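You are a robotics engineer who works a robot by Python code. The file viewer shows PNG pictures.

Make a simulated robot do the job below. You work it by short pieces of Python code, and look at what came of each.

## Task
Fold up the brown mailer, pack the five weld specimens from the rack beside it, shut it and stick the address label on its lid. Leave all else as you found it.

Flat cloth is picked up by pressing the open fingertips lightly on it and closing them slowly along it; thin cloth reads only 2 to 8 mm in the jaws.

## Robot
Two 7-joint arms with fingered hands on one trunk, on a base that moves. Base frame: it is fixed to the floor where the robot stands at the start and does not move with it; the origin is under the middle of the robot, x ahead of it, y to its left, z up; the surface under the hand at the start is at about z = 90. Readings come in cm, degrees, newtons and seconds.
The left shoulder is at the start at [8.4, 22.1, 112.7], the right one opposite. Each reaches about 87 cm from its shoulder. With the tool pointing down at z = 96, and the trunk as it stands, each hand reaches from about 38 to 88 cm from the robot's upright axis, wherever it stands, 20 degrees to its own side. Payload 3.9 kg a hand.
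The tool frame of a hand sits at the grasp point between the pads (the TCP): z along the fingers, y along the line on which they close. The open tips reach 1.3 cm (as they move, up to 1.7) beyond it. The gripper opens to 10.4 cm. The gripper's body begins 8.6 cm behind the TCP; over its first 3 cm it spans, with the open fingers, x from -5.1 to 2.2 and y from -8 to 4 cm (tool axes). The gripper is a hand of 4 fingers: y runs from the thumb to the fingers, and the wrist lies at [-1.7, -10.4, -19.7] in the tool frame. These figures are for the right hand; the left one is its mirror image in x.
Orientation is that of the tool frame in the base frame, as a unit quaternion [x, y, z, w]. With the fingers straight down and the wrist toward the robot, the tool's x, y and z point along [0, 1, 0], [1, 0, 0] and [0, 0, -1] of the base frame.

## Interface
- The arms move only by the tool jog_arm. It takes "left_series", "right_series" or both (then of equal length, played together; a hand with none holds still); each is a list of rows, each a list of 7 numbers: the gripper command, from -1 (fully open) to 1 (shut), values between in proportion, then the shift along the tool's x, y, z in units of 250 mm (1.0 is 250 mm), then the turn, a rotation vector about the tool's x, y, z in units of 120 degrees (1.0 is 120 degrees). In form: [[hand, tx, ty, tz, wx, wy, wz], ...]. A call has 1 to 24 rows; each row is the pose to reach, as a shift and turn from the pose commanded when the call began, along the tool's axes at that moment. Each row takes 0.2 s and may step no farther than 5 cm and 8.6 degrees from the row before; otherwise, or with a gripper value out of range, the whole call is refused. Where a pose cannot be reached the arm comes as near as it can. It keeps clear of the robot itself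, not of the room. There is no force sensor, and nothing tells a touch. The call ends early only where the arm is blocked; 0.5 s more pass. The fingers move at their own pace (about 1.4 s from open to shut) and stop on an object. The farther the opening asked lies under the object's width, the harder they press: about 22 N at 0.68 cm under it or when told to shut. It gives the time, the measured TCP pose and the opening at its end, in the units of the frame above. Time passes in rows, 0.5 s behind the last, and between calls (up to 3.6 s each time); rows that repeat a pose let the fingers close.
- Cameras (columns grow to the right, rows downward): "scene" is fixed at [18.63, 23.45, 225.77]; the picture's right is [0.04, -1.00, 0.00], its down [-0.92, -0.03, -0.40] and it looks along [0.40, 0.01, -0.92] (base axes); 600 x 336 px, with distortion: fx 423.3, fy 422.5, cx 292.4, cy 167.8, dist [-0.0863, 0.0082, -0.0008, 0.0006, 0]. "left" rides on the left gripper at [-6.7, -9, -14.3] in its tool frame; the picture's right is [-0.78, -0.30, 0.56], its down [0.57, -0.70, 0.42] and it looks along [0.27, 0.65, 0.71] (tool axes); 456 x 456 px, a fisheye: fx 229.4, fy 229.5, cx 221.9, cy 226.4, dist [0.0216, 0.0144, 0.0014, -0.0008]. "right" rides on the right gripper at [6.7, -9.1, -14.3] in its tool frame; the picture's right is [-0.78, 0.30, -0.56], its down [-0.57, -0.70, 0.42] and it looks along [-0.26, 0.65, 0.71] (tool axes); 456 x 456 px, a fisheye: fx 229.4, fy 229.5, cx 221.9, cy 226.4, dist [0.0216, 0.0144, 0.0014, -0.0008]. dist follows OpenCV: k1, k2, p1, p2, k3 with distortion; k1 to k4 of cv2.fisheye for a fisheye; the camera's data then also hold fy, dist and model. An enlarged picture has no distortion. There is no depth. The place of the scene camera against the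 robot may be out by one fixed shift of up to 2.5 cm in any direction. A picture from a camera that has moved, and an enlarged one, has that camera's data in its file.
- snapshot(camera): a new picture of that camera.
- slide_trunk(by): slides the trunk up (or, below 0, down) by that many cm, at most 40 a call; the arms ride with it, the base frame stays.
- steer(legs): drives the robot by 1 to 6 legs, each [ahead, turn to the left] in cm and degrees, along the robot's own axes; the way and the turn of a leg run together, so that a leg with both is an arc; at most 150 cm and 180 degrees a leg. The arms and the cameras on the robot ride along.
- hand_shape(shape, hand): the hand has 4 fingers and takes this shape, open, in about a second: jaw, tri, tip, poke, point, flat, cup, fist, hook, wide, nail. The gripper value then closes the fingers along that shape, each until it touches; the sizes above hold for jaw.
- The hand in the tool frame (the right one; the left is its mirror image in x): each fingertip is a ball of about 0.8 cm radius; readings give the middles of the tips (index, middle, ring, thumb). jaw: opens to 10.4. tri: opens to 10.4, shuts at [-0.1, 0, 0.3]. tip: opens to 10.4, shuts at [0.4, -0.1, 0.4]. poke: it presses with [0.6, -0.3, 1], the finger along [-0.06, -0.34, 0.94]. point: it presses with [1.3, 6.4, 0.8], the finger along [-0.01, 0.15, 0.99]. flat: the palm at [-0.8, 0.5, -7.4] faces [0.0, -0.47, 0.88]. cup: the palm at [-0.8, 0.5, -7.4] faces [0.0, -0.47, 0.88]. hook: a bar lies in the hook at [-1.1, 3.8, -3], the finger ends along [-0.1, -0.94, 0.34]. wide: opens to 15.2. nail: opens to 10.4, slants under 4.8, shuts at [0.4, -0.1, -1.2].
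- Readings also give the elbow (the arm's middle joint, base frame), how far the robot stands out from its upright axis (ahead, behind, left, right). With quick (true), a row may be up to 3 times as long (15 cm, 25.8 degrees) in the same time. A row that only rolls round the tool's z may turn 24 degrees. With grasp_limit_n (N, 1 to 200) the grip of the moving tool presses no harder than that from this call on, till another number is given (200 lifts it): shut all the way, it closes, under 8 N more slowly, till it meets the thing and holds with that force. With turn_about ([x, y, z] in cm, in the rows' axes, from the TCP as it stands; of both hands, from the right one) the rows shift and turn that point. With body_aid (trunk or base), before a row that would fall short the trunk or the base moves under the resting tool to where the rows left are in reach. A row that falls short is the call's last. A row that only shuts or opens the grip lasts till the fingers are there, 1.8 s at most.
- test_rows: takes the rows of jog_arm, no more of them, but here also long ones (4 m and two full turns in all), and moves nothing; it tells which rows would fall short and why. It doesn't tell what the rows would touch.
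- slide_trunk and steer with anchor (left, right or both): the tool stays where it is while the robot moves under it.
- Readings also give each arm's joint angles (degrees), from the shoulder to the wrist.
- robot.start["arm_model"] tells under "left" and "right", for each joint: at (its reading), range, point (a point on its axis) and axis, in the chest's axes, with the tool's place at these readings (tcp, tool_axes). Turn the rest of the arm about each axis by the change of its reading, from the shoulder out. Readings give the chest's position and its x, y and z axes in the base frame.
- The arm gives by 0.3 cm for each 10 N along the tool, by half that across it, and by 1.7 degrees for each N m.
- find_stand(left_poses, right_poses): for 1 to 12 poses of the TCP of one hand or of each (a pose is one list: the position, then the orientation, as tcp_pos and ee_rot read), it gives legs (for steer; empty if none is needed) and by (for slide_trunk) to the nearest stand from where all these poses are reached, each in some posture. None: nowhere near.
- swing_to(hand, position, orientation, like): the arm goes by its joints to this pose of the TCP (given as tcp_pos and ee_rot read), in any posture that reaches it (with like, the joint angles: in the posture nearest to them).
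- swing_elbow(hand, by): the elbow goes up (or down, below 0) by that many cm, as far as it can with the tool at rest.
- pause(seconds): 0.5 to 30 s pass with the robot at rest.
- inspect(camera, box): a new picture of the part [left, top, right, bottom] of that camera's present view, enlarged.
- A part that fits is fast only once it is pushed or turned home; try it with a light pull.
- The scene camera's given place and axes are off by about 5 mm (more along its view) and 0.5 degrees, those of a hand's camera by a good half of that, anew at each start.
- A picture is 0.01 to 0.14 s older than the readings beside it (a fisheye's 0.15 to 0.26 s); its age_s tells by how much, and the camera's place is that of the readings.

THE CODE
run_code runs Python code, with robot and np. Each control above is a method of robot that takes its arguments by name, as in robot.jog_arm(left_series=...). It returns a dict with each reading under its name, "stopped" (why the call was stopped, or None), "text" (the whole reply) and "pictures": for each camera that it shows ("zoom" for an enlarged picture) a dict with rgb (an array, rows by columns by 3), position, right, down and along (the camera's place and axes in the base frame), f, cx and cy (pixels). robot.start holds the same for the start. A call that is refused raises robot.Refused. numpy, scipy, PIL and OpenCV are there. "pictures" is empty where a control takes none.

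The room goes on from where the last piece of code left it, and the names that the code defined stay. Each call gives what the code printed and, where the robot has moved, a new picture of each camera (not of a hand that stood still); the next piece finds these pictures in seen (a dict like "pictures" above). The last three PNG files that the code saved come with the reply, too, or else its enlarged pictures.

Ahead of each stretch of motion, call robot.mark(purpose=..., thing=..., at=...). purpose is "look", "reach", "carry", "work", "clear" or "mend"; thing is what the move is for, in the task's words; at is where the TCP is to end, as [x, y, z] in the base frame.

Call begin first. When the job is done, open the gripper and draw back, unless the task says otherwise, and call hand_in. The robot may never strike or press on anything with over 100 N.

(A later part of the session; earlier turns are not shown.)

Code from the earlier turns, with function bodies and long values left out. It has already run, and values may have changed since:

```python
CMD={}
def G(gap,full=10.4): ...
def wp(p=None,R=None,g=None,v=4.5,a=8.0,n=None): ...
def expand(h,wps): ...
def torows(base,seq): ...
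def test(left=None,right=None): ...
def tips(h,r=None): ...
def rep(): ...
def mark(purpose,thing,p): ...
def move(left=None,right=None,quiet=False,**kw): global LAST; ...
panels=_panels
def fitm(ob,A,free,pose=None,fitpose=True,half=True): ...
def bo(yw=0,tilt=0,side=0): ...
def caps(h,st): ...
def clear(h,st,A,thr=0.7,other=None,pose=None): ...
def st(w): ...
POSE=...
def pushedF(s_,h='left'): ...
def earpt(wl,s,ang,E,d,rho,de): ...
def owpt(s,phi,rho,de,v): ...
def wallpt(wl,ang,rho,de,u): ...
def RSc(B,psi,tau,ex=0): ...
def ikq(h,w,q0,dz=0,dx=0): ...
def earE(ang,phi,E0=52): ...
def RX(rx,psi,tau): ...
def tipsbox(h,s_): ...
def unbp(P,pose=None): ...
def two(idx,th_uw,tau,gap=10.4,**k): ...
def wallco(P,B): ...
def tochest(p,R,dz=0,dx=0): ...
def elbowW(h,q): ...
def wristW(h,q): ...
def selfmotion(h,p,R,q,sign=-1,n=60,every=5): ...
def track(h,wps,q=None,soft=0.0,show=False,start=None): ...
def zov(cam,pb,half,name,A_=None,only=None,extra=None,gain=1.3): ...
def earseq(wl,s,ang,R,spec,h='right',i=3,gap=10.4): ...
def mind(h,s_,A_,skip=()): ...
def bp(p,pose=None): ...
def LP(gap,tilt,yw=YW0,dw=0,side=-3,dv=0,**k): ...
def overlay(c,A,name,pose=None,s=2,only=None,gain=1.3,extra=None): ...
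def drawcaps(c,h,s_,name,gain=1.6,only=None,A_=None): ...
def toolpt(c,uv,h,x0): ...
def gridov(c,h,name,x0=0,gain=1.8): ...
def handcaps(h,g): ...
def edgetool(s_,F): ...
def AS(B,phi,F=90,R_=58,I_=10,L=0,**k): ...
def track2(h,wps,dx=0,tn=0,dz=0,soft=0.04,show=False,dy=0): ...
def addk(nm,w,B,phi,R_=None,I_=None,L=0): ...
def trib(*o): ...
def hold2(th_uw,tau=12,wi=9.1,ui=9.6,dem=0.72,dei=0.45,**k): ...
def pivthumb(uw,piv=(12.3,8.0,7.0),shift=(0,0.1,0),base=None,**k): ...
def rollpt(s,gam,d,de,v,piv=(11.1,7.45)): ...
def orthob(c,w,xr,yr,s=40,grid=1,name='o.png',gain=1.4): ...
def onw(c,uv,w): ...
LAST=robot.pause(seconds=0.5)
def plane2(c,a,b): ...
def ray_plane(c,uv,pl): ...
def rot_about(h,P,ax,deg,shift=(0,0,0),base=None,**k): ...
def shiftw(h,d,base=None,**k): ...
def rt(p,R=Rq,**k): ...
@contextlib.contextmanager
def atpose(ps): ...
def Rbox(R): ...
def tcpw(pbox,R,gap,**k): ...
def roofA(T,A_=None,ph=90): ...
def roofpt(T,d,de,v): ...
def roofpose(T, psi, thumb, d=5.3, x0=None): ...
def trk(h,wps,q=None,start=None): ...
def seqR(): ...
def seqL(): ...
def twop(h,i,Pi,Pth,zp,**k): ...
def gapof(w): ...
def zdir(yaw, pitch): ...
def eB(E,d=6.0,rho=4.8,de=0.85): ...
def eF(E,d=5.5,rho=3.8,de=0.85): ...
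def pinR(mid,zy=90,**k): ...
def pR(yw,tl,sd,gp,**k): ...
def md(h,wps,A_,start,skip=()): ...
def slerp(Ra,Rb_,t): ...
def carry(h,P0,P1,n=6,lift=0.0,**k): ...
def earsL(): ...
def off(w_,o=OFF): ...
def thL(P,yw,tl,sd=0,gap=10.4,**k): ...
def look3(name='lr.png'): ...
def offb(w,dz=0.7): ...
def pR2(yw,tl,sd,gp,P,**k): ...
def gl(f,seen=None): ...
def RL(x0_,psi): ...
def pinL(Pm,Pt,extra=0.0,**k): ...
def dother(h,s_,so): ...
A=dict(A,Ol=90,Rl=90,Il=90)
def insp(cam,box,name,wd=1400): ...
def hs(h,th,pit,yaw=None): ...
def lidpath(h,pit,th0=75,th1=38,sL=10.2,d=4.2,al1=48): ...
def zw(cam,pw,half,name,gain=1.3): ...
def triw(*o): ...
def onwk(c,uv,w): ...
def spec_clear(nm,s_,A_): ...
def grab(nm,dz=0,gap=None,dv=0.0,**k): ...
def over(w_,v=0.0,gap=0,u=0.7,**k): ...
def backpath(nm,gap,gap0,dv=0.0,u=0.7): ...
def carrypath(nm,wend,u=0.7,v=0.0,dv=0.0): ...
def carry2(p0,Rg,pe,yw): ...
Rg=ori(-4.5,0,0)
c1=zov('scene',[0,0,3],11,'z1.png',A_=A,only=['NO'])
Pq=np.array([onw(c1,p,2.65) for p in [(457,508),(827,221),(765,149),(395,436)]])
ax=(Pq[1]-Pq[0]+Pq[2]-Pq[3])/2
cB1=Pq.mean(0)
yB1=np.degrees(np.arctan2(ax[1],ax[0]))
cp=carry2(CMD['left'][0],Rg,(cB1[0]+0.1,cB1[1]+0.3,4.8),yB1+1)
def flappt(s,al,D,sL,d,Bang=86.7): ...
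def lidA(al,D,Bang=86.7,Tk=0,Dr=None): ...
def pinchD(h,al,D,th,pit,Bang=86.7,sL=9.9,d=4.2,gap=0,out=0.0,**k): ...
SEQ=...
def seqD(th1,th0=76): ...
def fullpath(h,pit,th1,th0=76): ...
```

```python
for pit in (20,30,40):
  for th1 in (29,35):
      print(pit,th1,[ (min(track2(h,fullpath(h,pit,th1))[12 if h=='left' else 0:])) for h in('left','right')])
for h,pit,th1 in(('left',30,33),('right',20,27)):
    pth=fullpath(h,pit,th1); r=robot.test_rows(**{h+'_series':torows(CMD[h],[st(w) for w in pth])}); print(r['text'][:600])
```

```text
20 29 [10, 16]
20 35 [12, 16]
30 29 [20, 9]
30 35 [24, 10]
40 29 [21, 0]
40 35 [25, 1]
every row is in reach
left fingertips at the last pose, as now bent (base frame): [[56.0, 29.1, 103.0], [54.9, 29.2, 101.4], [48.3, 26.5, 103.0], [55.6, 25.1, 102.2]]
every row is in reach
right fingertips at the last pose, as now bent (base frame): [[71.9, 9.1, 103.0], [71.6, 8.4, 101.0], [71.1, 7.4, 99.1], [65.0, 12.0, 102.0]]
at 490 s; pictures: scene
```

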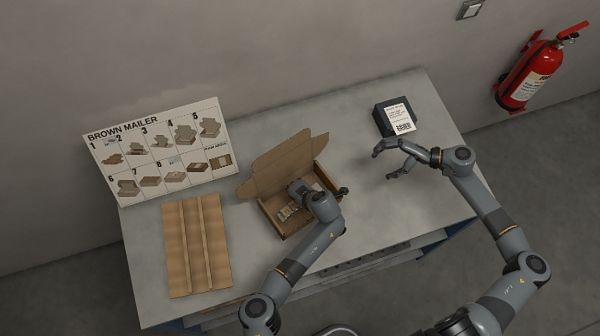

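```python
SHAPE={'left':'tri','right':'jaw'}
if '_caps0' not in globals(): _caps0=caps
def caps(h,s_):
    cs=_caps0(h,s_)
    if SHAPE[h]=='tri':
        p,R,_=s_; sx=1 if h=='left' else -1; f=lambda x,y,z:p+R@np.array([sx*x,y,z])
        base=[c for c in cs if c[0]=='ringP'][0][1]
        cs=[c for c in cs if not c[0].startswith('ring')]+[('ringP',base,f(3.2,3.3,-4.0),1.0),('ringM',f(3.2,3.3,-4.0),f(3.1,0.8,-4.0),0.92),('ringT',f(3.1,0.8,-4.0),f(3.0,-0.6,-5.5),0.82)]
    return cs
PIT={'left':30,'right':20}; TH1={'left':32,'right':27}
for i in range(len(SEQ)):
    S_={}
    for h in('left','right'):
        al,D,th,Bg=seqD(TH1[h])[i]; w=pinchD(h,al,D,th,PIT[h],Bg); S_[h]=[w['p'],w['R'],G(0.4)]
    A_=lidA(al,D,Bg)
    print(al,D,'hands',dother('left',S_['left'],S_['right']))
    for h in S_: print('    ',h,clear(h,S_[h],A_,0.8))
for h in('left','right'):
    pth=fullpath(h,PIT[h],TH1[h]); n0=len(pth)-len(SEQ)
    print(h,[mind(h,s_,lidA(93.3,0)) for s_ in expand(h,pth[:n0])])
```

```text
93.3 2 hands (9, '')
     left midT/Dl:-0.1 idxT/Dl:0.0 thT/Dl:0.1
     right ringT/Dr:-0.2 midT/Dr:-0.0 idxT/Dr:-0.0 thT/Dr:0.1
92 20 hands (9, '')
     left midT/Dl:-0.0 idxT/Dl:-0.0 thT/Dl:0.2
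     right ringT/Dr:-0.0 idxT/Dr:-0.0 midT/Dr:-0.0 thT/Dr:0.2
90.5 40 hands (9, '')
     left idxT/Dl:-0.1 midT/Dl:0.1 thT/Dl:0.1
     right idxT/Dr:-0.0 midT/Dr:0.0 ringT/Dr:0.1 thT/Dr:0.1
89 60 hands (9, '')
     left idxT/Dl:-0.1 thT/Dl:0.1 midT/Dl:0.1 thI/Dl:0.7
     right idxT/Dr:-0.1 midT/Dr:0.1 thT/Dr:0.1 ringT/Dr:0.3
87 78 hands (9, '')
     left idxT/Dl:-0.2 thT/Dl:-0.0 midT/Dl:0.1 thI/Dl:0.3 thM/Dl:0.4
     right idxT/Dr:-0.1 thT/Dr:0.0 midT/Dr:0.1 ringT/Dr:0.4 thI/Dr:0.5 thM/Dr:0.6
85 92 hands (9, '')
     left idxT/Dl:-0.3 thT/Dl:-0.1 thI/Dl:0.0 thM/Dl:0.1 midT/Dl:0.2
     right idxT/Dr:-0.2 thT/Dr:-0.1 midT/Dr:0.1 thI/Dr:0.2 thM/Dr:0.3 ringT/Dr:0.6
72 92 hands (9, '')
     left idxT/Dl:-0.3 thT/Dl:-0.1 thI/Dl:0.0 thM/Dl:0.1 midT/Dl:0.2
     right idxT/Dr:-0.2 thT/Dr:-0.1 midT/Dr:0.1 thI/Dr:0.1 thM/Dr:0.2 ringT/Dr:0.6
60 92 hands (9, '')
     left idxT/Dl:-0.3 thT/Dl:-0.1 thI/Dl:0.2 midT/Dl:0.2 thM/Dl:0.3
     right idxT/Dr:-0.2 thT/Dr:-0.1 midT/Dr:0.1 thI/Dr:0.2 thM/Dr:0.3 ringT/Dr:0.6
48 92 hands (9, '')
     left idxT/Dl:-0.3 thT/Dl:-0.1 midT/Dl:0.2 thI/Dl:0.3 thM/Dl:0.4
     right idxT/Dr:-0.2 thT/Dr:-0.1 midT/Dr:0.1 thI/Dr:0.3 thM/Dr:0.4 ringT/Dr:0.7
left [(2.52, 'midP/L'), (2.2, 'midP/L'), (3.66, 'midP/L'), (4.78, 'thT/F'), (4.99, 'midT/Rl'), (5.76, 'midP/Dl'), (5.05, 'idxP/Dl'), (4.92, 'idxM/Dl'), (5.99, 'idxT/Dl'), (4.1, 'idxT/Dl'), (3.35, 'idxT/Dl'), (3.55, 'thT/Dl'), (2.35, 'idxT/Dl'), (1.98, 'midT/Dl')]
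right [(9, None), (8.1, 'midT/Dr'), (5.09, 'idxT/Dr'), (3.33, 'idxT/Dr'), (3.55, 'thT/Dr'), (2.36, 'idxT/Dr'), (1.86, 'ringT/Dr')]
at 490 s; pictures: none, as the robot has not moved
```

```python
TH1={'left':29,'right':27}
w1=shiftw('left',(0,-0.15,0.5),n=2); w1['g']=G(4.4)
mark('clear','weld specimen M1',over(11)['p'])
move([w1,dict(w1,n=1)],None,quiet=True)
pl_=fullpath('left',30,29)[:4]; pr_=fullpath('right',20,27)[:1]
nl=len(expand('left',pl_)); pr_=[dict(pr_[0],n=nl)]
mark('reach','brown mailer: dust flaps of the lid',pl_[-1]['p'])
move(pl_,pr_)
A=lidA(93.3,0)
c1=zov('scene',[0,4,10],19,'z1.png',A_=A,only=['NO'])
c2=zov('left',[-14,8,15],10,'z2.png',A_=A,gain=1.6)
c3=zov('right',[14,8,15],10,'z3.png',A_=A,gain=1.6)
```

```text
t 493.9
 left p[-24.73  21.41  18.05] err[ 0.02 -0.26  0.42] rot[0.27 0.39 0.03] gap 4.9 q[30, 44, -41, 102, 22, -32, 104]
    tool tips [[-1.04, 3.24, 0.43], [1.08, 3.2, 0.41], [3.06, -0.66, -5.36], [-0.09, -3.41, 0.3]]
    box tips [[-25.55, 24.66, 18.76], [-26.48, 24.1, 16.93], [-29.78, 17.79, 18.1], [-22.79, 18.59, 17.95]]
 right p[16.22 33.01 17.51] err[-0.05 -0.04 -0.07] rot[-0.05  0.09  0.11] gap 5.06 q[45, 50, -45, 29, -22, 58, 155]
    tool tips [[0.99, 3.34, 0.44], [-1.06, 3.32, 0.36], [-3.19, 3.23, -0.02], [0.03, -3.42, 0.29]]
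    box tips [[15.37, 36.33, 18.29], [16.15, 36.33, 16.39], [17.23, 36.27, 14.51], [16.03, 29.58, 17.44]]
at 494 s; pictures: scene, right, left, z1.png, z2.png, z3.png
```

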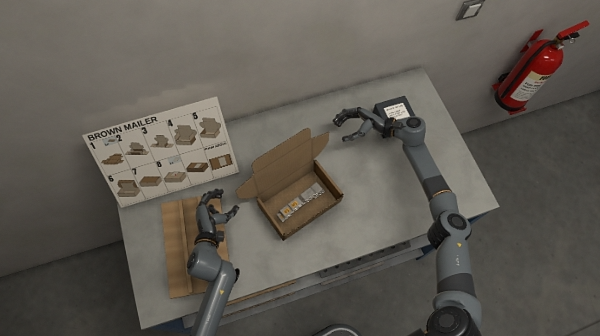

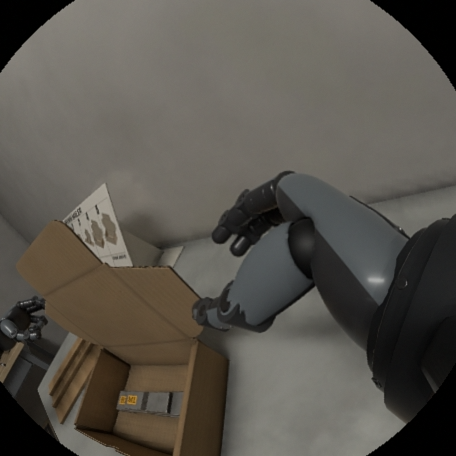

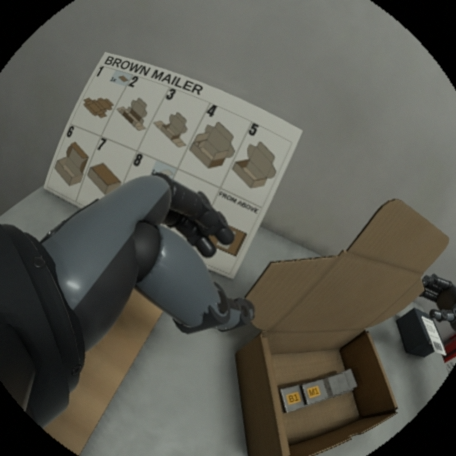

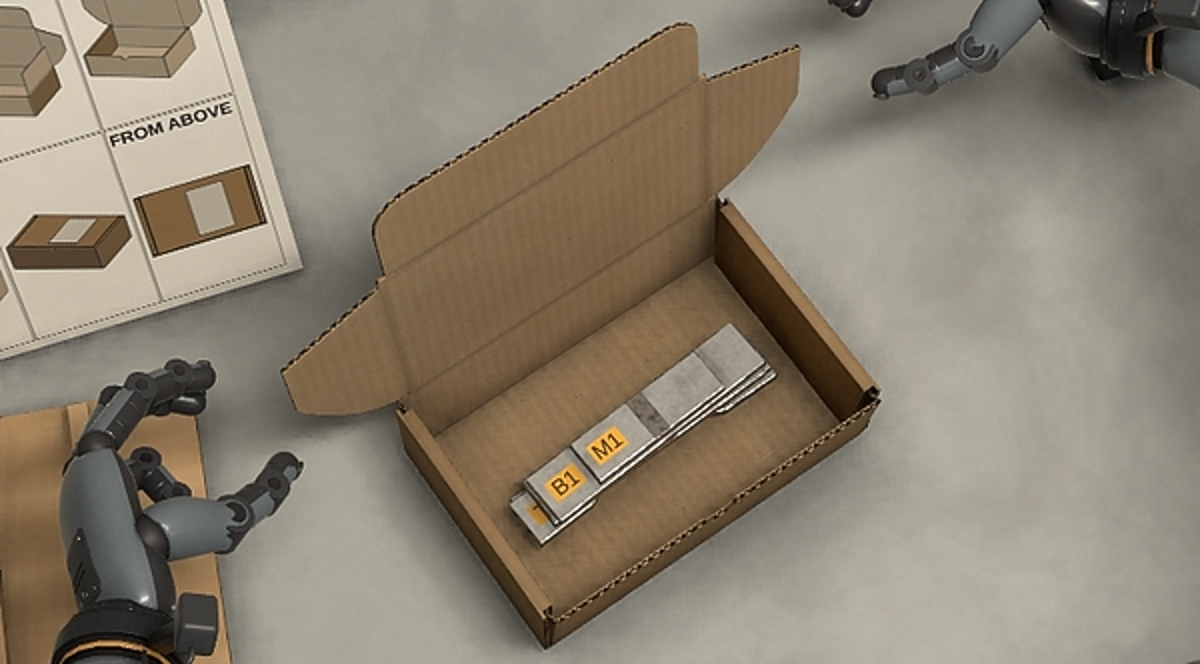

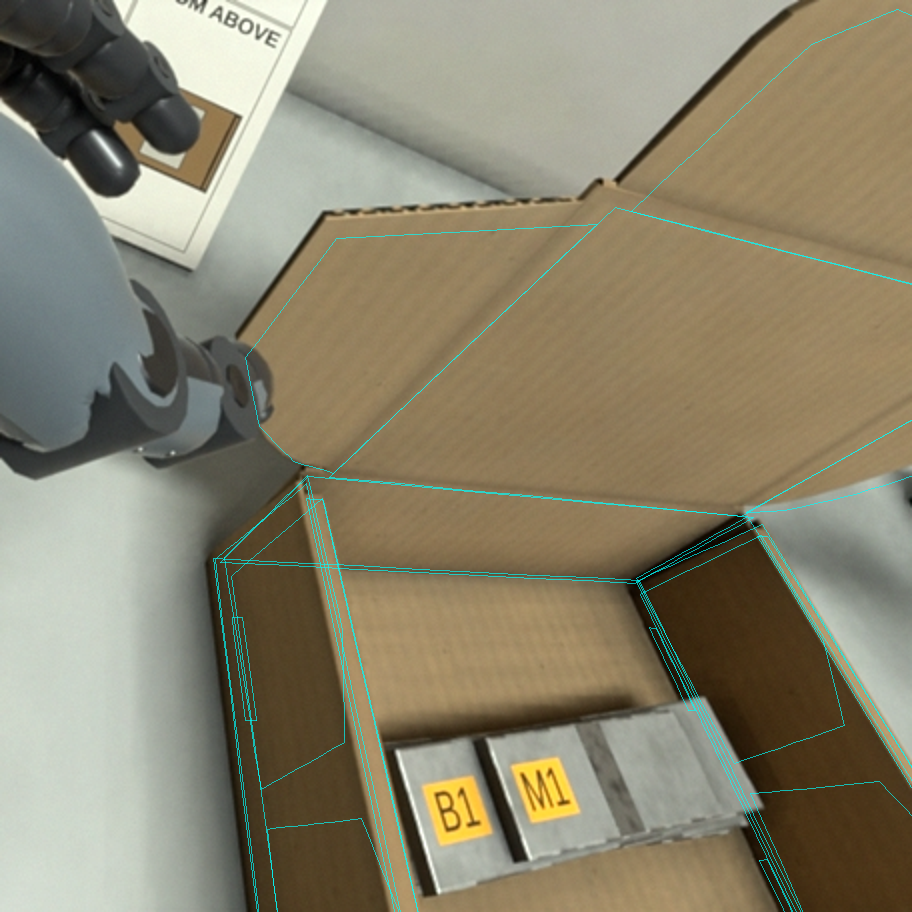

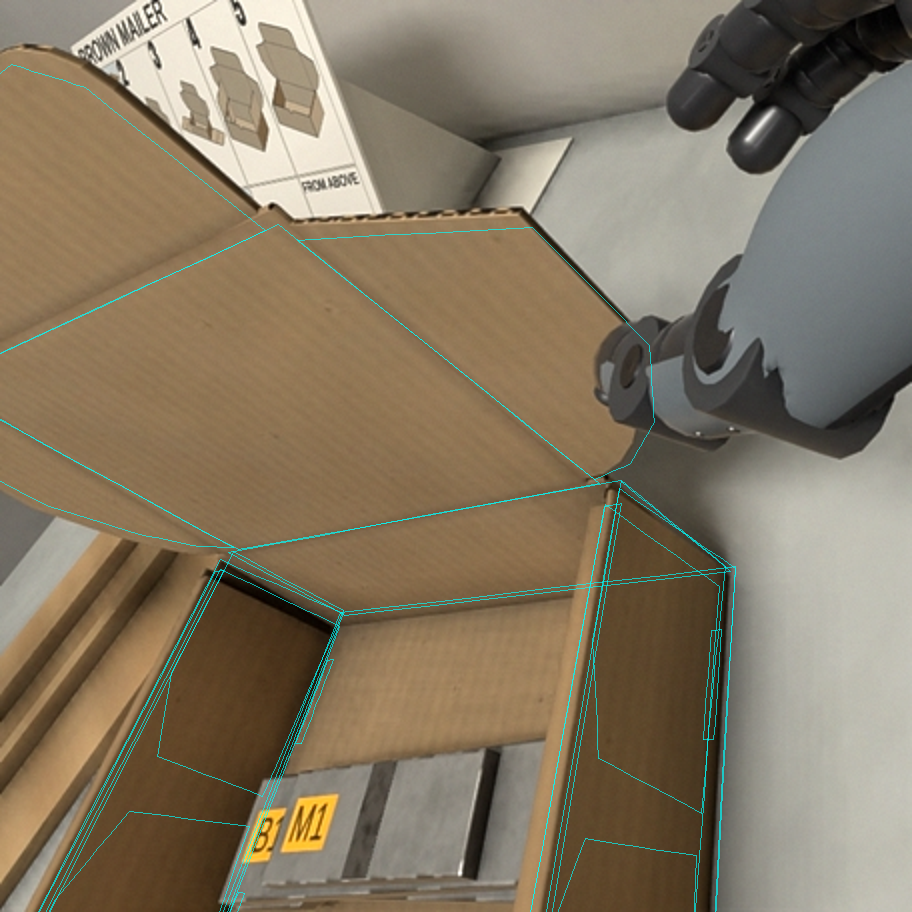

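```python
ob=[(c1,'F',6,(552,621)),(c1,'F',0,(547,649)),(c1,'B',3,(398,403)),(c1,'B',2,(724,199)),(c1,'F',2,(879,400)),(c1,'F',1,(866,427))]
ps,A2=fitm(ob,A,['F'],pose=list(POSE)); print(np.round(POSE,2)); POSE[:]=ps; A['F']=A2['F']
print('Dl tip',trib((c1,(282,372)),(c2,(324,213))),'Dl low',trib((c1,(297,413)),(c2,(237,335))))
print('lid TL',trib((c1,(378,281)),(c2,(599,181))))
print('Dr tip',trib((c1,(799,46)),(c3,(524,208))))
print('lid TR',trib((c1,(703,75)),(c3,(272,205))))
print('back top L',trib((c1,(398,403)),(c2,(301,467))),'R',trib((c1,(724,199)),(c3,(613,482))))
P_=panels(lidA(93.3,0)); print(P_['Dl'][4],P_['L'][3],P_['B'][3])
```

```text
pose [-2.16 19.25 15.92] {'F': 86.2} res [0.03 0.26 0.14 0.16 0.11 0.46]
[-2.02 19.31 15.51]
Dl tip (array([-17.28,   8.94,  19.03]), [0.09, 0.09]) Dl low (array([-17.41,   8.3 ,  14.28]), [0.13, 0.13])
lid TL (array([-10.71,   9.27,  21.9 ]), [0.05, 0.05])
Dr tip (array([16.97,  8.95, 18.92]), [0.02, 0.02])
lid TR (array([10.37,  9.27, 22.01]), [0.06, 0.06])
back top L (array([-11.64,   7.94,   7.58]), [0.13, 0.13]) R (array([11.52,  7.61,  7.52]), [0.03, 0.03])
[-17.1    8.42  18.72] [-10.65   8.6   21.72] [-11.5    7.77   7.39]
at 494 s; pictures: none, as the robot has not moved
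```

```python
def pinchD(h,al,D,th,pit,Bang=86.7,sL=9.9,d=4.2,gap=0,out=0.0,**k):
    s=-1 if h=='left' else 1; R=hs(h,th,pit); P=flappt(s,al,D,sL,d+out,Bang)+[-0.12-s*0.08,0,0]
    return wp(bp(P)-0.3*R[:,2]-([0,0,0.25] if h=='left' else [0,0,0]),R,1.0 if gap<=0 else G(gap),**k)
SEQ=[(96,2,76,86.7),(94.5,20,66,87),(92.5,40,55,87.5),(90,60,44,88.5),(87,78,35,89.5),(84,92,29,90),(72,92,29,90),(60,92,29,90),(48,92,29,90)]
Wa={h:[pinchD(h,96,0,76,PIT[h],gap=4.0,n=3),pinchD(h,96,0,76,PIT[h],gap=1.5,n=2),pinchD(h,96,0,76,PIT[h],n=1)] for h in PIT}
mark('reach','brown mailer: dust flaps of the lid',Wa['left'][-1]['p'])
move(Wa['left'],Wa['right'],grasp_limit_n=14)
A=lidA(96,0)
c1=zov('scene',[0,4,10],19,'z1.png',A_=A,only=['NO'])
c2=zov('left',[-14,8,15],8,'z2.png',A_=A,gain=1.6,only=['NO'])
c3=zov('right',[14,8,15],8,'z3.png',A_=A,gain=1.6,only=['NO'])
```

```text
t 498.5
 left p[-19.29  23.37  17.51] err[-0.04 -0.17  0.17] rot[0.09 0.37 0.12] gap 0.09 q[33, 33, -42, 97, 15, -36, 106]
    tool tips [[-0.76, 0.68, 0.38], [1.08, 0.64, 0.4], [2.96, -0.57, -6.29], [-0.03, -0.65, 0.23]]
    box tips [[-19.02, 24.32, 17.98], [-19.79, 23.83, 16.38], [-25.0, 19.41, 18.12], [-18.78, 22.92, 17.42]]
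 right p[10.01 32.08 17.44] err[ 0.12  0.23 -0.1 ] rot[-0.04  0.02 -0.11] gap 0.0 q[39, 52, -42, 48, -25, 45, 159]
    tool tips [[0.76, 0.65, 0.48], [-1.08, 0.64, 0.34], [-2.95, 0.67, 0.1], [0.03, -0.94, 0.19]]
    box tips [[9.28, 32.71, 17.99], [10.04, 32.72, 16.31], [10.9, 32.77, 14.63], [9.85, 31.13, 17.4]]
at 499 s; pictures: scene, right, left, z1.png, z2.png, z3.png
```

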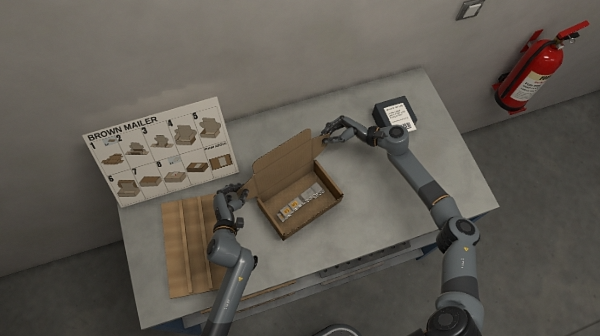

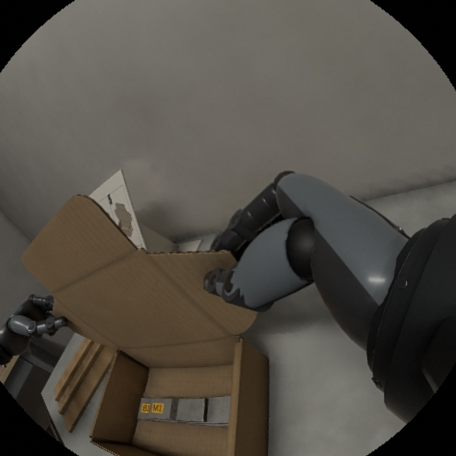

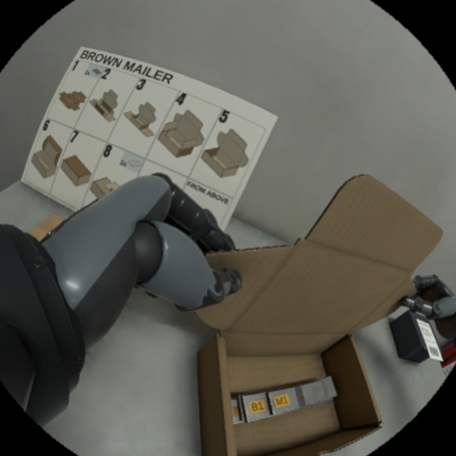

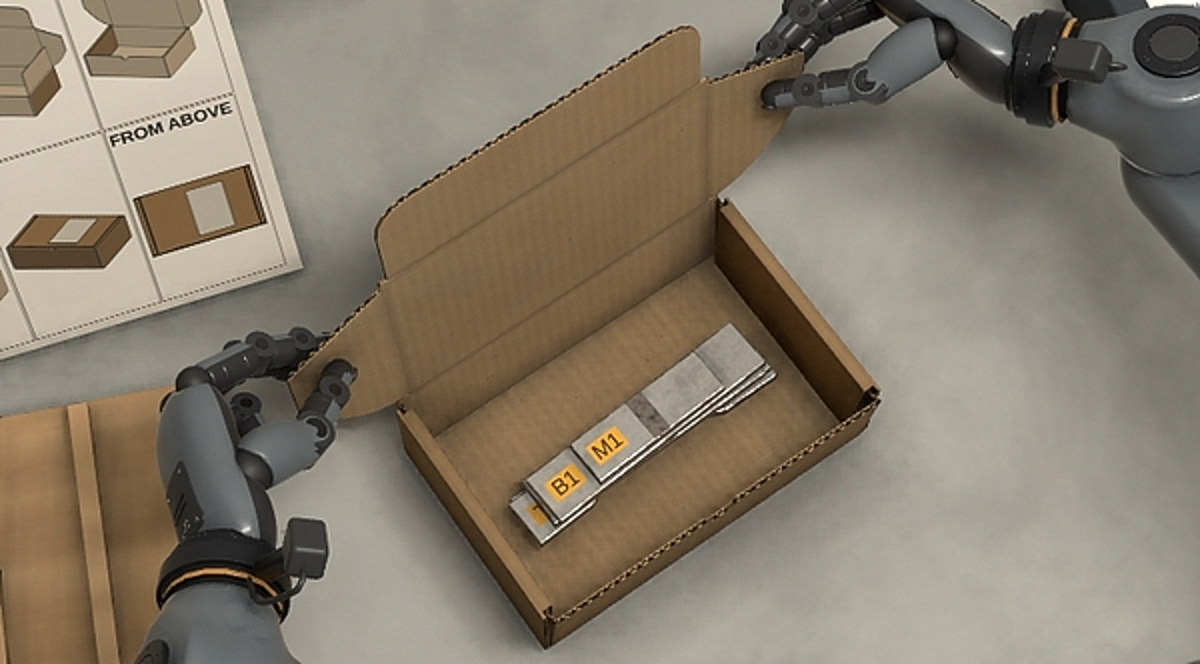

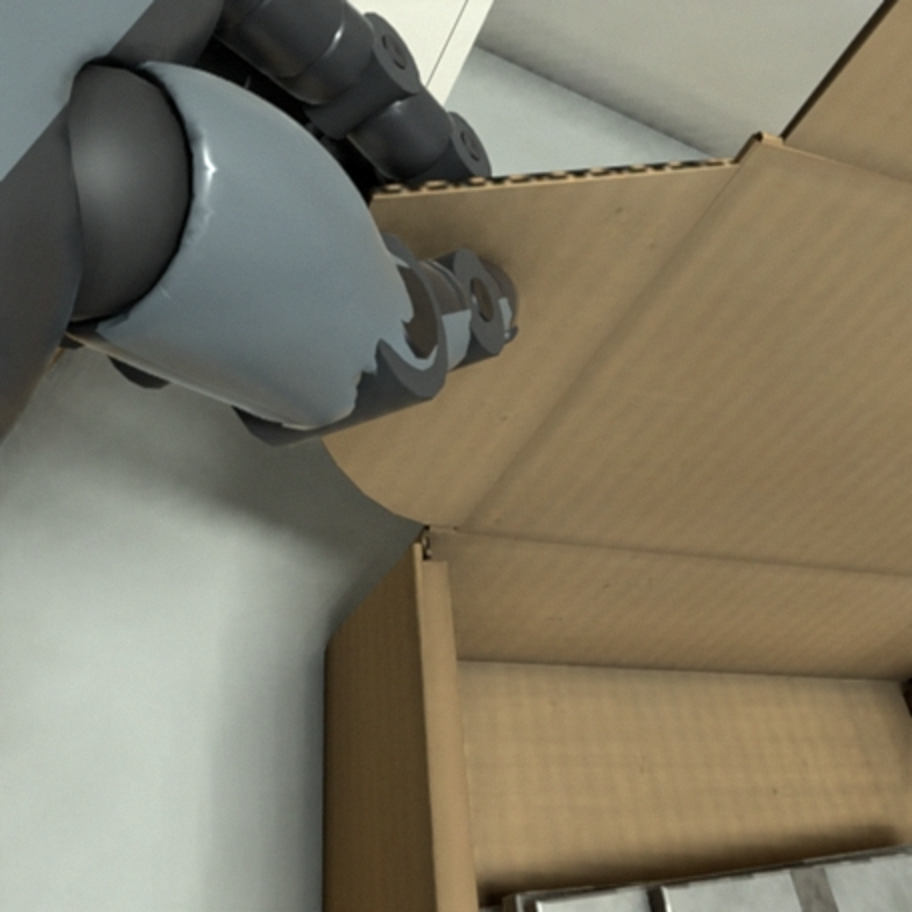

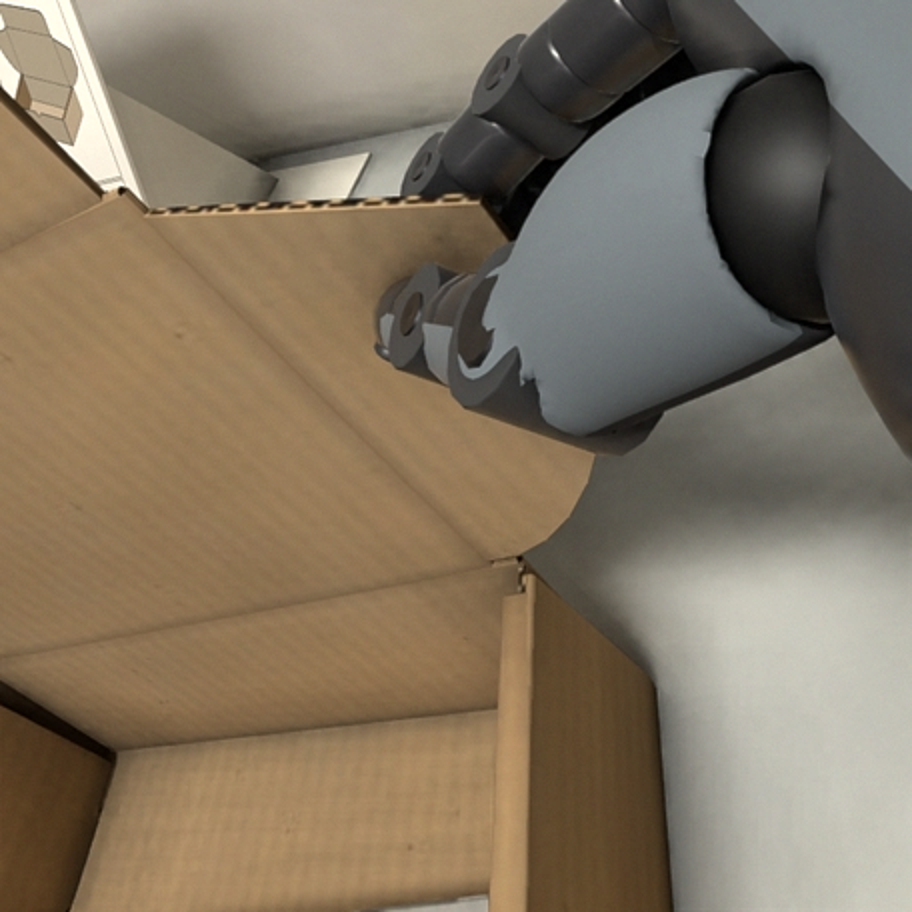

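```python
Wf={h:[pinchD(h,al,D,th,PIT[h],Bg,n=2) for al,D,th,Bg in seqD(TH1[h])[1:6]] for h in PIT}
print([min(track2(h,Wf[h])) for h in PIT])
mark('work','brown mailer: fold the dust flaps in',Wf['left'][-1]['p'])
move(Wf['left'],Wf['right'])
A=lidA(84,92,90)
c1=zov('scene',[0,2,10],19,'z1.png',A_=A)
c2=zov('left',[-10,6,12],10,'z2.png',A_=A,gain=1.6)
c3=zov('right',[10,6,12],10,'z3.png',A_=A,gain=1.6)
```

```text
[19, 14]
t 500.9
 left p[-13.67  18.18  17.2 ] err[-0.64  0.02  0.3 ] rot[0.76 0.5  0.93] gap 0.09 q[31, 5, -52, 89, -39, -87, 147]
    tool tips [[-0.82, 0.85, 0.37], [1.08, 0.64, 0.4], [3.0, -0.49, -6.39], [-0.11, -0.77, 0.25]]
    box tips [[-14.35, 19.07, 17.74], [-14.35, 18.14, 16.07], [-14.67, 11.2, 17.71], [-12.86, 18.29, 17.16]]
 right p[ 7.94 24.21 17.11] err[0.51 0.24 0.01] rot[ 0.26 -0.21 -1.14] gap 0.06 q[5, 44, -26, 108, -24, -42, 149]
    tool tips [[0.74, 0.7, 0.41], [-1.11, 0.69, 0.41], [-3.01, 0.38, 0.03], [0.03, -0.94, 0.19]]
    box tips [[8.03, 25.15, 17.67], [8.45, 24.68, 15.93], [8.9, 23.73, 14.27], [7.11, 23.72, 17.07]]
at 501 s; pictures: scene, right, left, z1.png, z2.png, z3.png
```

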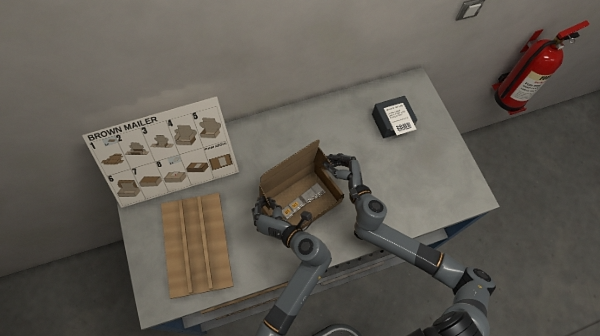

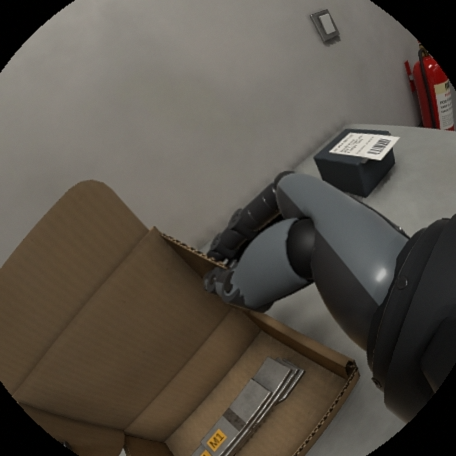

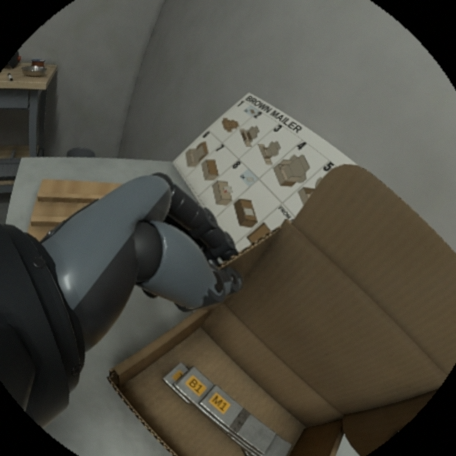

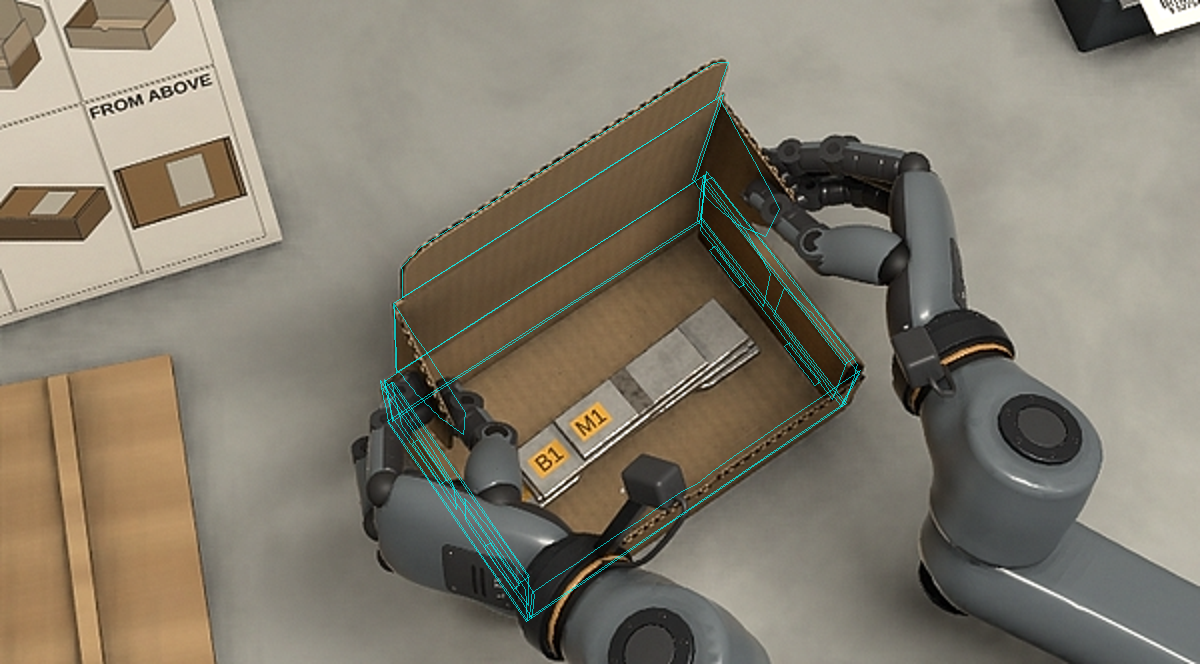

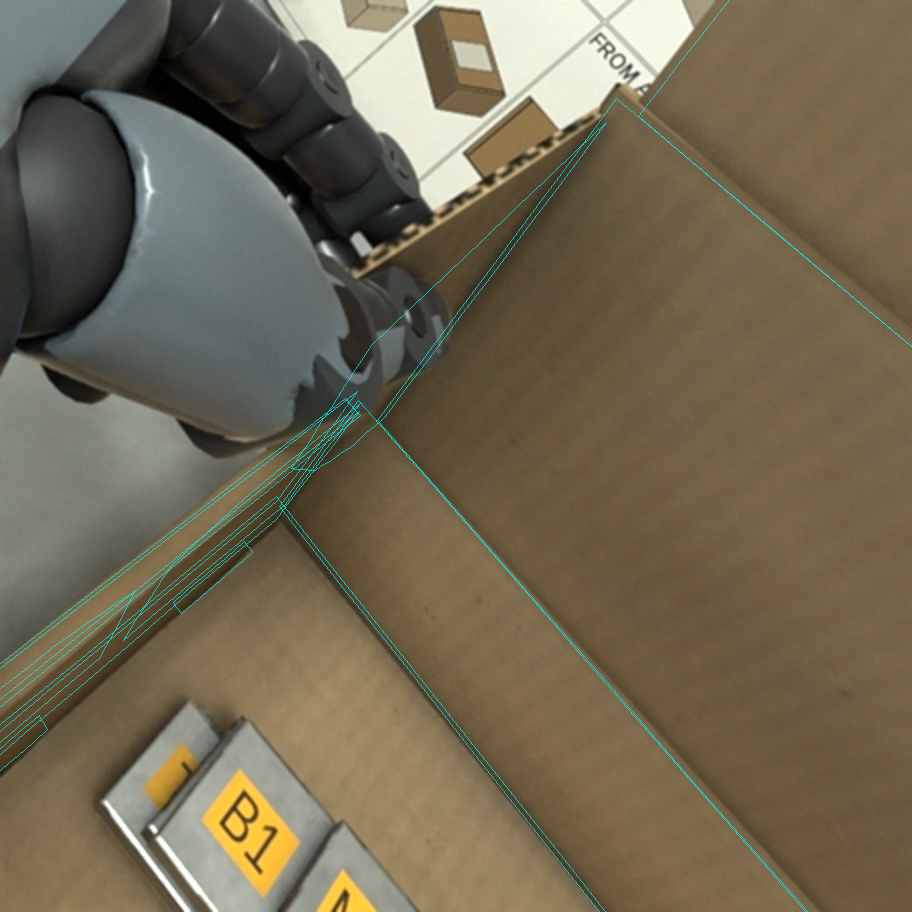

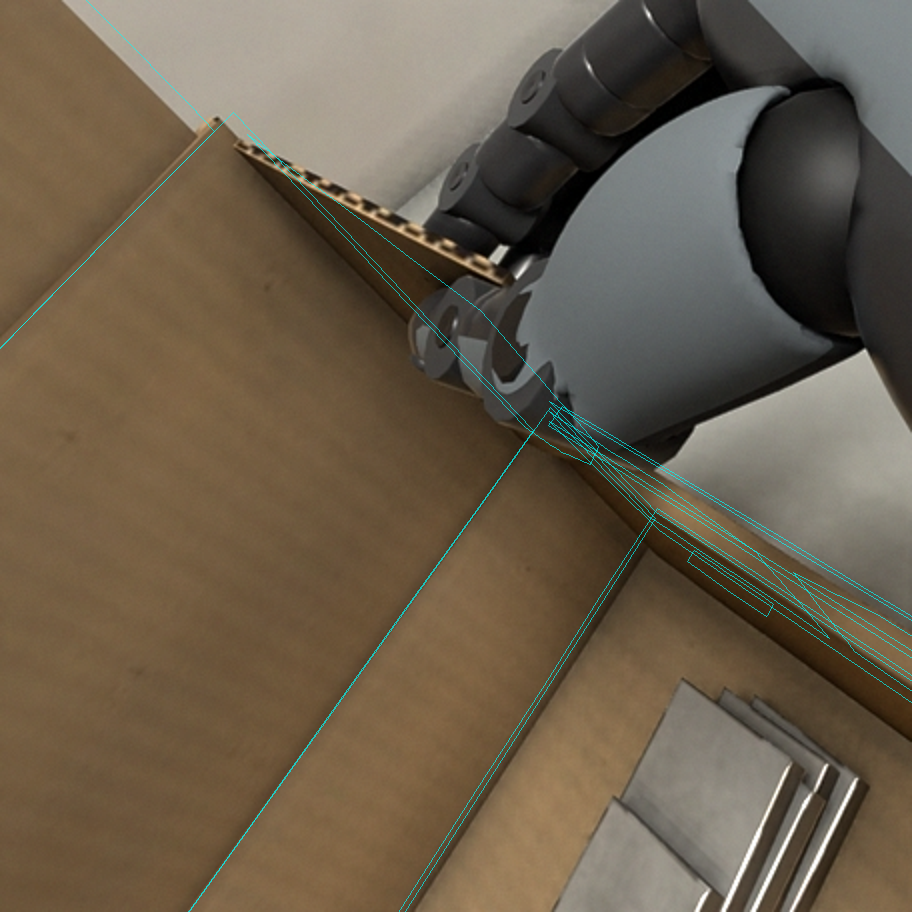

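```python
print(np.round([unbp(t) for t in tips('left')],2)); print(np.round([unbp(t) for t in tips('right')],2))
print('Dl tip',trib((c1,(451,421)),(c2,(356,272))),'root',trib((c1,(398,304)),(c2,(620,88))))
print('Dr tip',trib((c1,(793,199)),(c3,(512,281))),'root',trib((c1,(723,96)),(c3,(217,118))))
c2=zov('left',[10.5,5,8.5],4,'z2.png',A_=A,gain=2.2,only=['NO'])
c3=zov('right',[-10.5,5,8.5],4,'z3.png',A_=A,gain=2.2,only=['NO'])
c1=zov('scene',[10,4,10],6,'z1.png',A_=A,only=['NO'],gain=1.8)
```

```text
[[-11.67   3.14  17.6 ]
 [-11.93   2.26  15.94]
 [-14.12  -4.28  17.57]
 [-10.47   1.99  17.02]]
[[11.33  2.85 17.53]
 [11.6   2.29 15.8 ]
 [11.77  1.26 14.16]
 [10.06  1.74 16.93]]
Dl tip (array([-11.3 ,  -0.36,  19.13]), [0.1, 0.1]) root (array([-10.61,   5.53,  22.06]), [0.06, 0.06])
Dr tip (array([11.2 , -0.09, 17.89]), [0.09, 0.09]) root (array([10.39,  5.72, 21.9 ]), [0.09, 0.09])
at 501 s; pictures: z2.png, z3.png, z1.png
```

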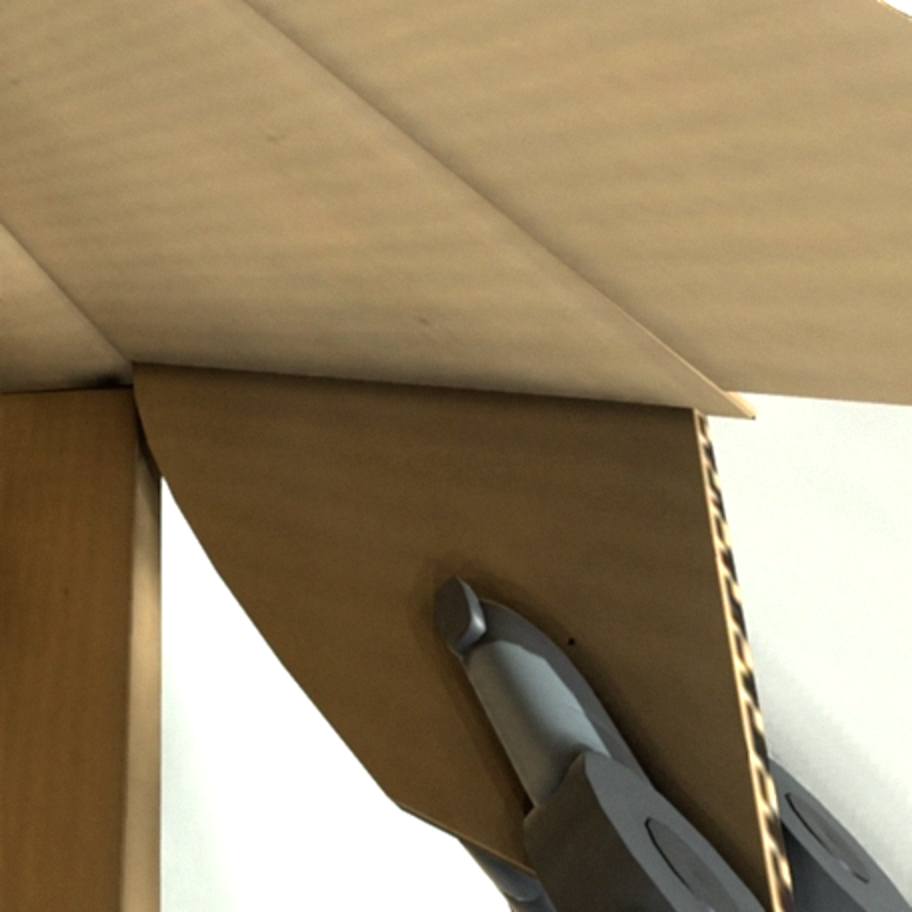

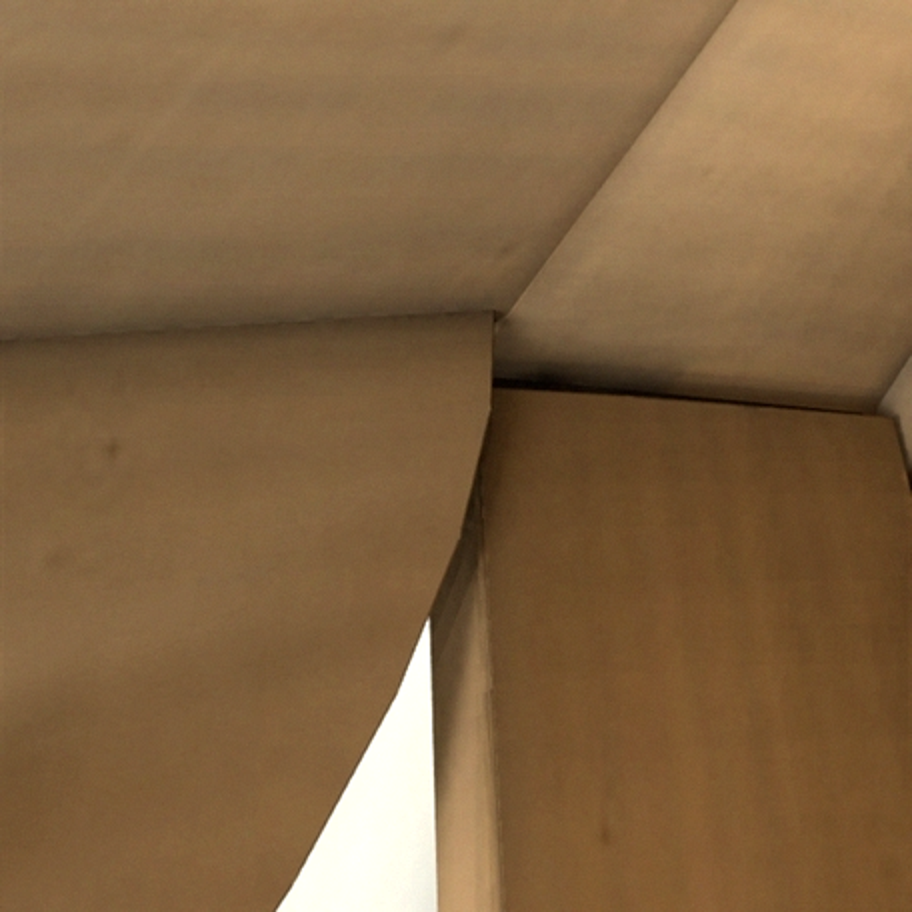

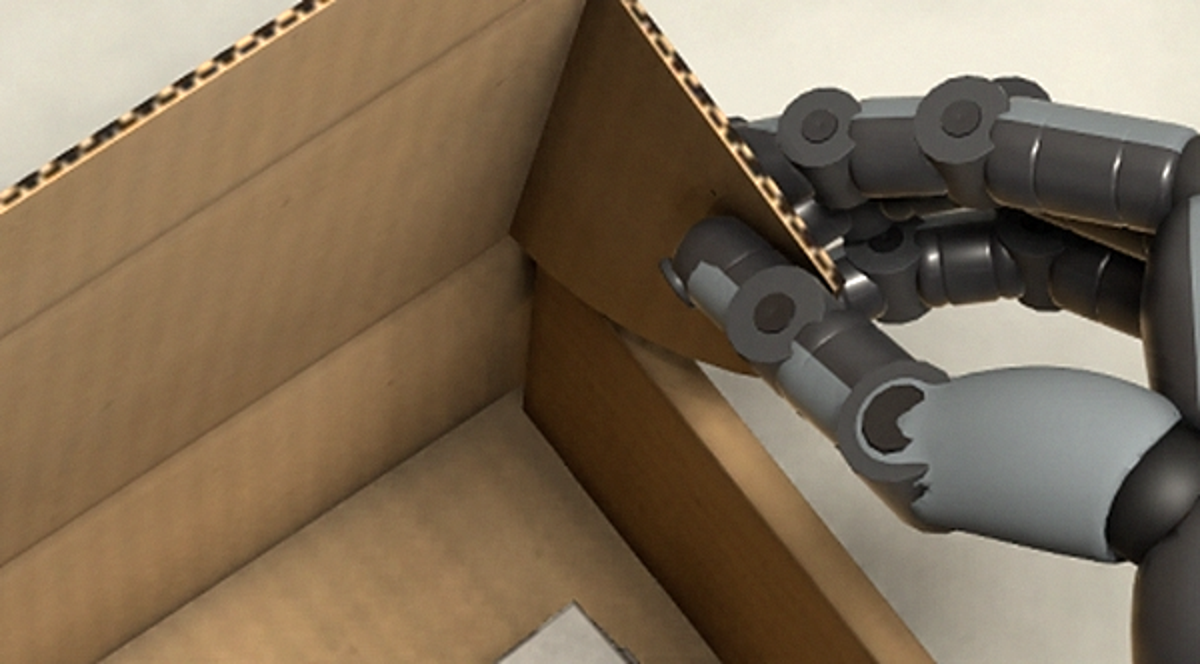

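```python
for thl,thr in((18,16),(20,18)):
    W2={h:[pinchD(h,al,93,th,PIT[h],90,n=2) for al in (82,70,58,47)] for h,th in(('left',thl),('right',thr))}
    print(thl,thr,[track2(h,W2[h]) for h in W2])
    for i,al in enumerate((82,70,58,47)):
        S_={h:[W2[h][i]['p'],W2[h][i]['R'],G(0.4)] for h in W2}
        print('  ',al,dother('left',S_['left'],S_['right']),'|',clear('left',S_['left'],lidA(al,93,90),0.8),'|',clear('right',S_['right'],lidA(al,93,90),0.8))
test(W2['left'],W2['right'])
```

```text
18 16 [[24, 20, 16, 16, 16, 16, 16, 15, 15], [33, 33, 32, 33, 33, 33, 33, 33, 32]]
   82 (2.36, 'wrist/wrist') | idxT/Dl:-0.1 thT/Dl:-0.1 midT/Dl:0.2 thI/Dl:0.5 thM/Dl:0.6 | idxT/Dr:-0.3 midT/Dr:-0.1 thT/Dr:0.2 ringT/Dr:0.3 thI/Dr:0.8
   70 (2.36, 'wrist/wrist') | idxT/Dl:-0.1 thT/Dl:-0.1 midT/Dl:0.2 thI/Dl:0.5 thM/Dl:0.6 | idxT/Dr:-0.3 midT/Dr:-0.1 thT/Dr:0.2 ringT/Dr:0.3 thI/Dr:0.8
   58 (2.36, 'wrist/wrist') | idxT/Dl:-0.1 thT/Dl:-0.1 midT/Dl:0.3 thI/Dl:0.5 thM/Dl:0.6 | idxT/Dr:-0.3 midT/Dr:-0.1 thT/Dr:0.2 ringT/Dr:0.3
   47 (2.36, 'wrist/wrist') | idxT/Dl:-0.1 thT/Dl:-0.1 midT/Dl:0.3 thI/Dl:0.6 thM/Dl:0.7 | idxT/Dr:-0.3 midT/Dr:-0.0 thT/Dr:0.2 ringT/Dr:0.4 ringT/Rr:0.7 ringT/Or:0.7
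20 18 [[24, 21, 18, 17, 17, 17, 17, 17, 16], [33, 33, 33, 33, 34, 34, 34, 34, 34]]
   82 (3.47, 'cam/cam') | idxT/Dl:-0.1 thT/Dl:-0.1 midT/Dl:0.2 thI/Dl:0.4 thM/Dl:0.5 | idxT/Dr:-0.3 midT/Dr:-0.1 thT/Dr:0.2 ringT/Dr:0.3 thI/Dr:0.7 thM/Dr:0.8
   70 (3.47, 'cam/cam') | idxT/Dl:-0.1 thT/Dl:-0.1 midT/Dl:0.2 thI/Dl:0.4 thM/Dl:0.5 | idxT/Dr:-0.3 midT/Dr:-0.1 thT/Dr:0.2 ringT/Dr:0.3 thI/Dr:0.7 thM/Dr:0.8
   58 (3.47, 'cam/cam') | idxT/Dl:-0.1 thT/Dl:-0.1 midT/Dl:0.3 thI/Dl:0.5 thM/Dl:0.6 | idxT/Dr:-0.3 midT/Dr:-0.1 thT/Dr:0.2 ringT/Dr:0.4 thI/Dr:0.7
   47 (3.47, 'cam/cam') | idxT/Dl:-0.1 thT/Dl:-0.1 midT/Dl:0.3 thI/Dl:0.5 thM/Dl:0.6 | idxT/Dr:-0.3 midT/Dr:-0.1 thT/Dr:0.2 ringT/Dr:0.4 ringT/Rr:0.7 ringT/Or:0.7 thI/Dr:0.8
8 rows: every row is in reach
left fingertips at the last pose, as now bent (base frame): [[55.6, 28.4, 102.5], [54.8, 27.9, 100.9], [48.6, 24.7, 102.6], [55.6, 26.6, 102.0]]
right fingertips at the last pose, as now bent (base frame): [[68.9, 10.5, 102.5], [68.5, 10.0, 100.8], [67.7, 9.4, 99.2], [67.3, 11.1, 101.9]]
at 501 s; pictures: scene
```

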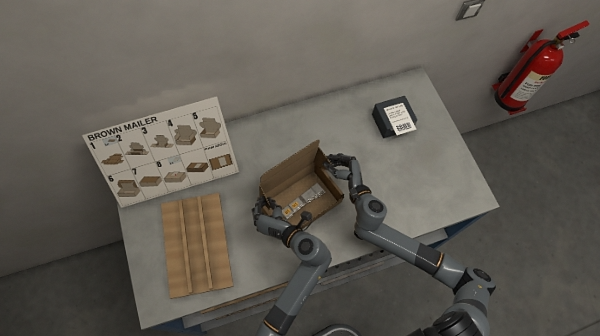

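```python
TH1={'left':20,'right':18}
W2={h:[pinchD(h,83,94,TH1[h],PIT[h],90,n=2),pinchD(h,74,94,TH1[h],PIT[h],90,n=2)] for h in TH1}
mark('work','brown mailer: guide the dust flaps into the box',W2['left'][-1]['p'])
move(W2['left'],W2['right'])
A=lidA(74,92,90)
print(np.round([unbp(t) for t in tips('left')],2)); print(np.round([unbp(t) for t in tips('right')],2))
c1=zov('scene',[0,2,10],17,'z1.png',A_=A,only=['NO'])
c2=zov('left',[-10,4,12],10,'z2.png',A_=A,gain=1.6)
c3=zov('right',[10,4,12],10,'z3.png',A_=A,gain=1.6)
```

```text
t 502.1
 left p[-12.77  16.52  16.24] err[-0.35 -0.17  0.4 ] rot[0.71 0.23 0.8 ] gap 0.14 q[32, -1, -54, 82, -42, -95, 154]
    tool tips [[-0.7, 0.85, 0.33], [1.09, 0.58, 0.31], [2.99, -0.37, -6.35], [-0.11, -0.77, 0.25]]
    box tips [[-13.58, 17.19, 16.69], [-13.37, 16.29, 15.14], [-12.8, 9.51, 16.74], [-11.99, 16.74, 16.21]]
 right p[ 8.33 22.36 16.2 ] err[ 0.65 -0.04  0.16] rot[ 0.3   0.08 -0.88] gap 0.0 q[3, 38, -27, 109, -33, -52, 152]
    tool tips [[0.74, 0.7, 0.41], [-1.11, 0.69, 0.41], [-3.05, 0.5, -0.01], [0.09, -0.83, 0.36]]
    box tips [[8.57, 23.28, 16.76], [8.91, 22.75, 15.02], [9.32, 21.77, 13.33], [7.44, 22.22, 16.16]]
[[-11.45   1.15  16.56]
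 [-11.5    0.22  15.02]
 [-12.8   -6.4   16.6 ]
 [-10.05   0.28  16.08]]
[[11.33  0.92 16.62]
 [11.51  0.33 14.9 ]
 [11.64 -0.72 13.22]
 [ 9.96  0.22 16.03]]
at 502 s; pictures: scene, right, left, z1.png, z2.png, z3.png
```

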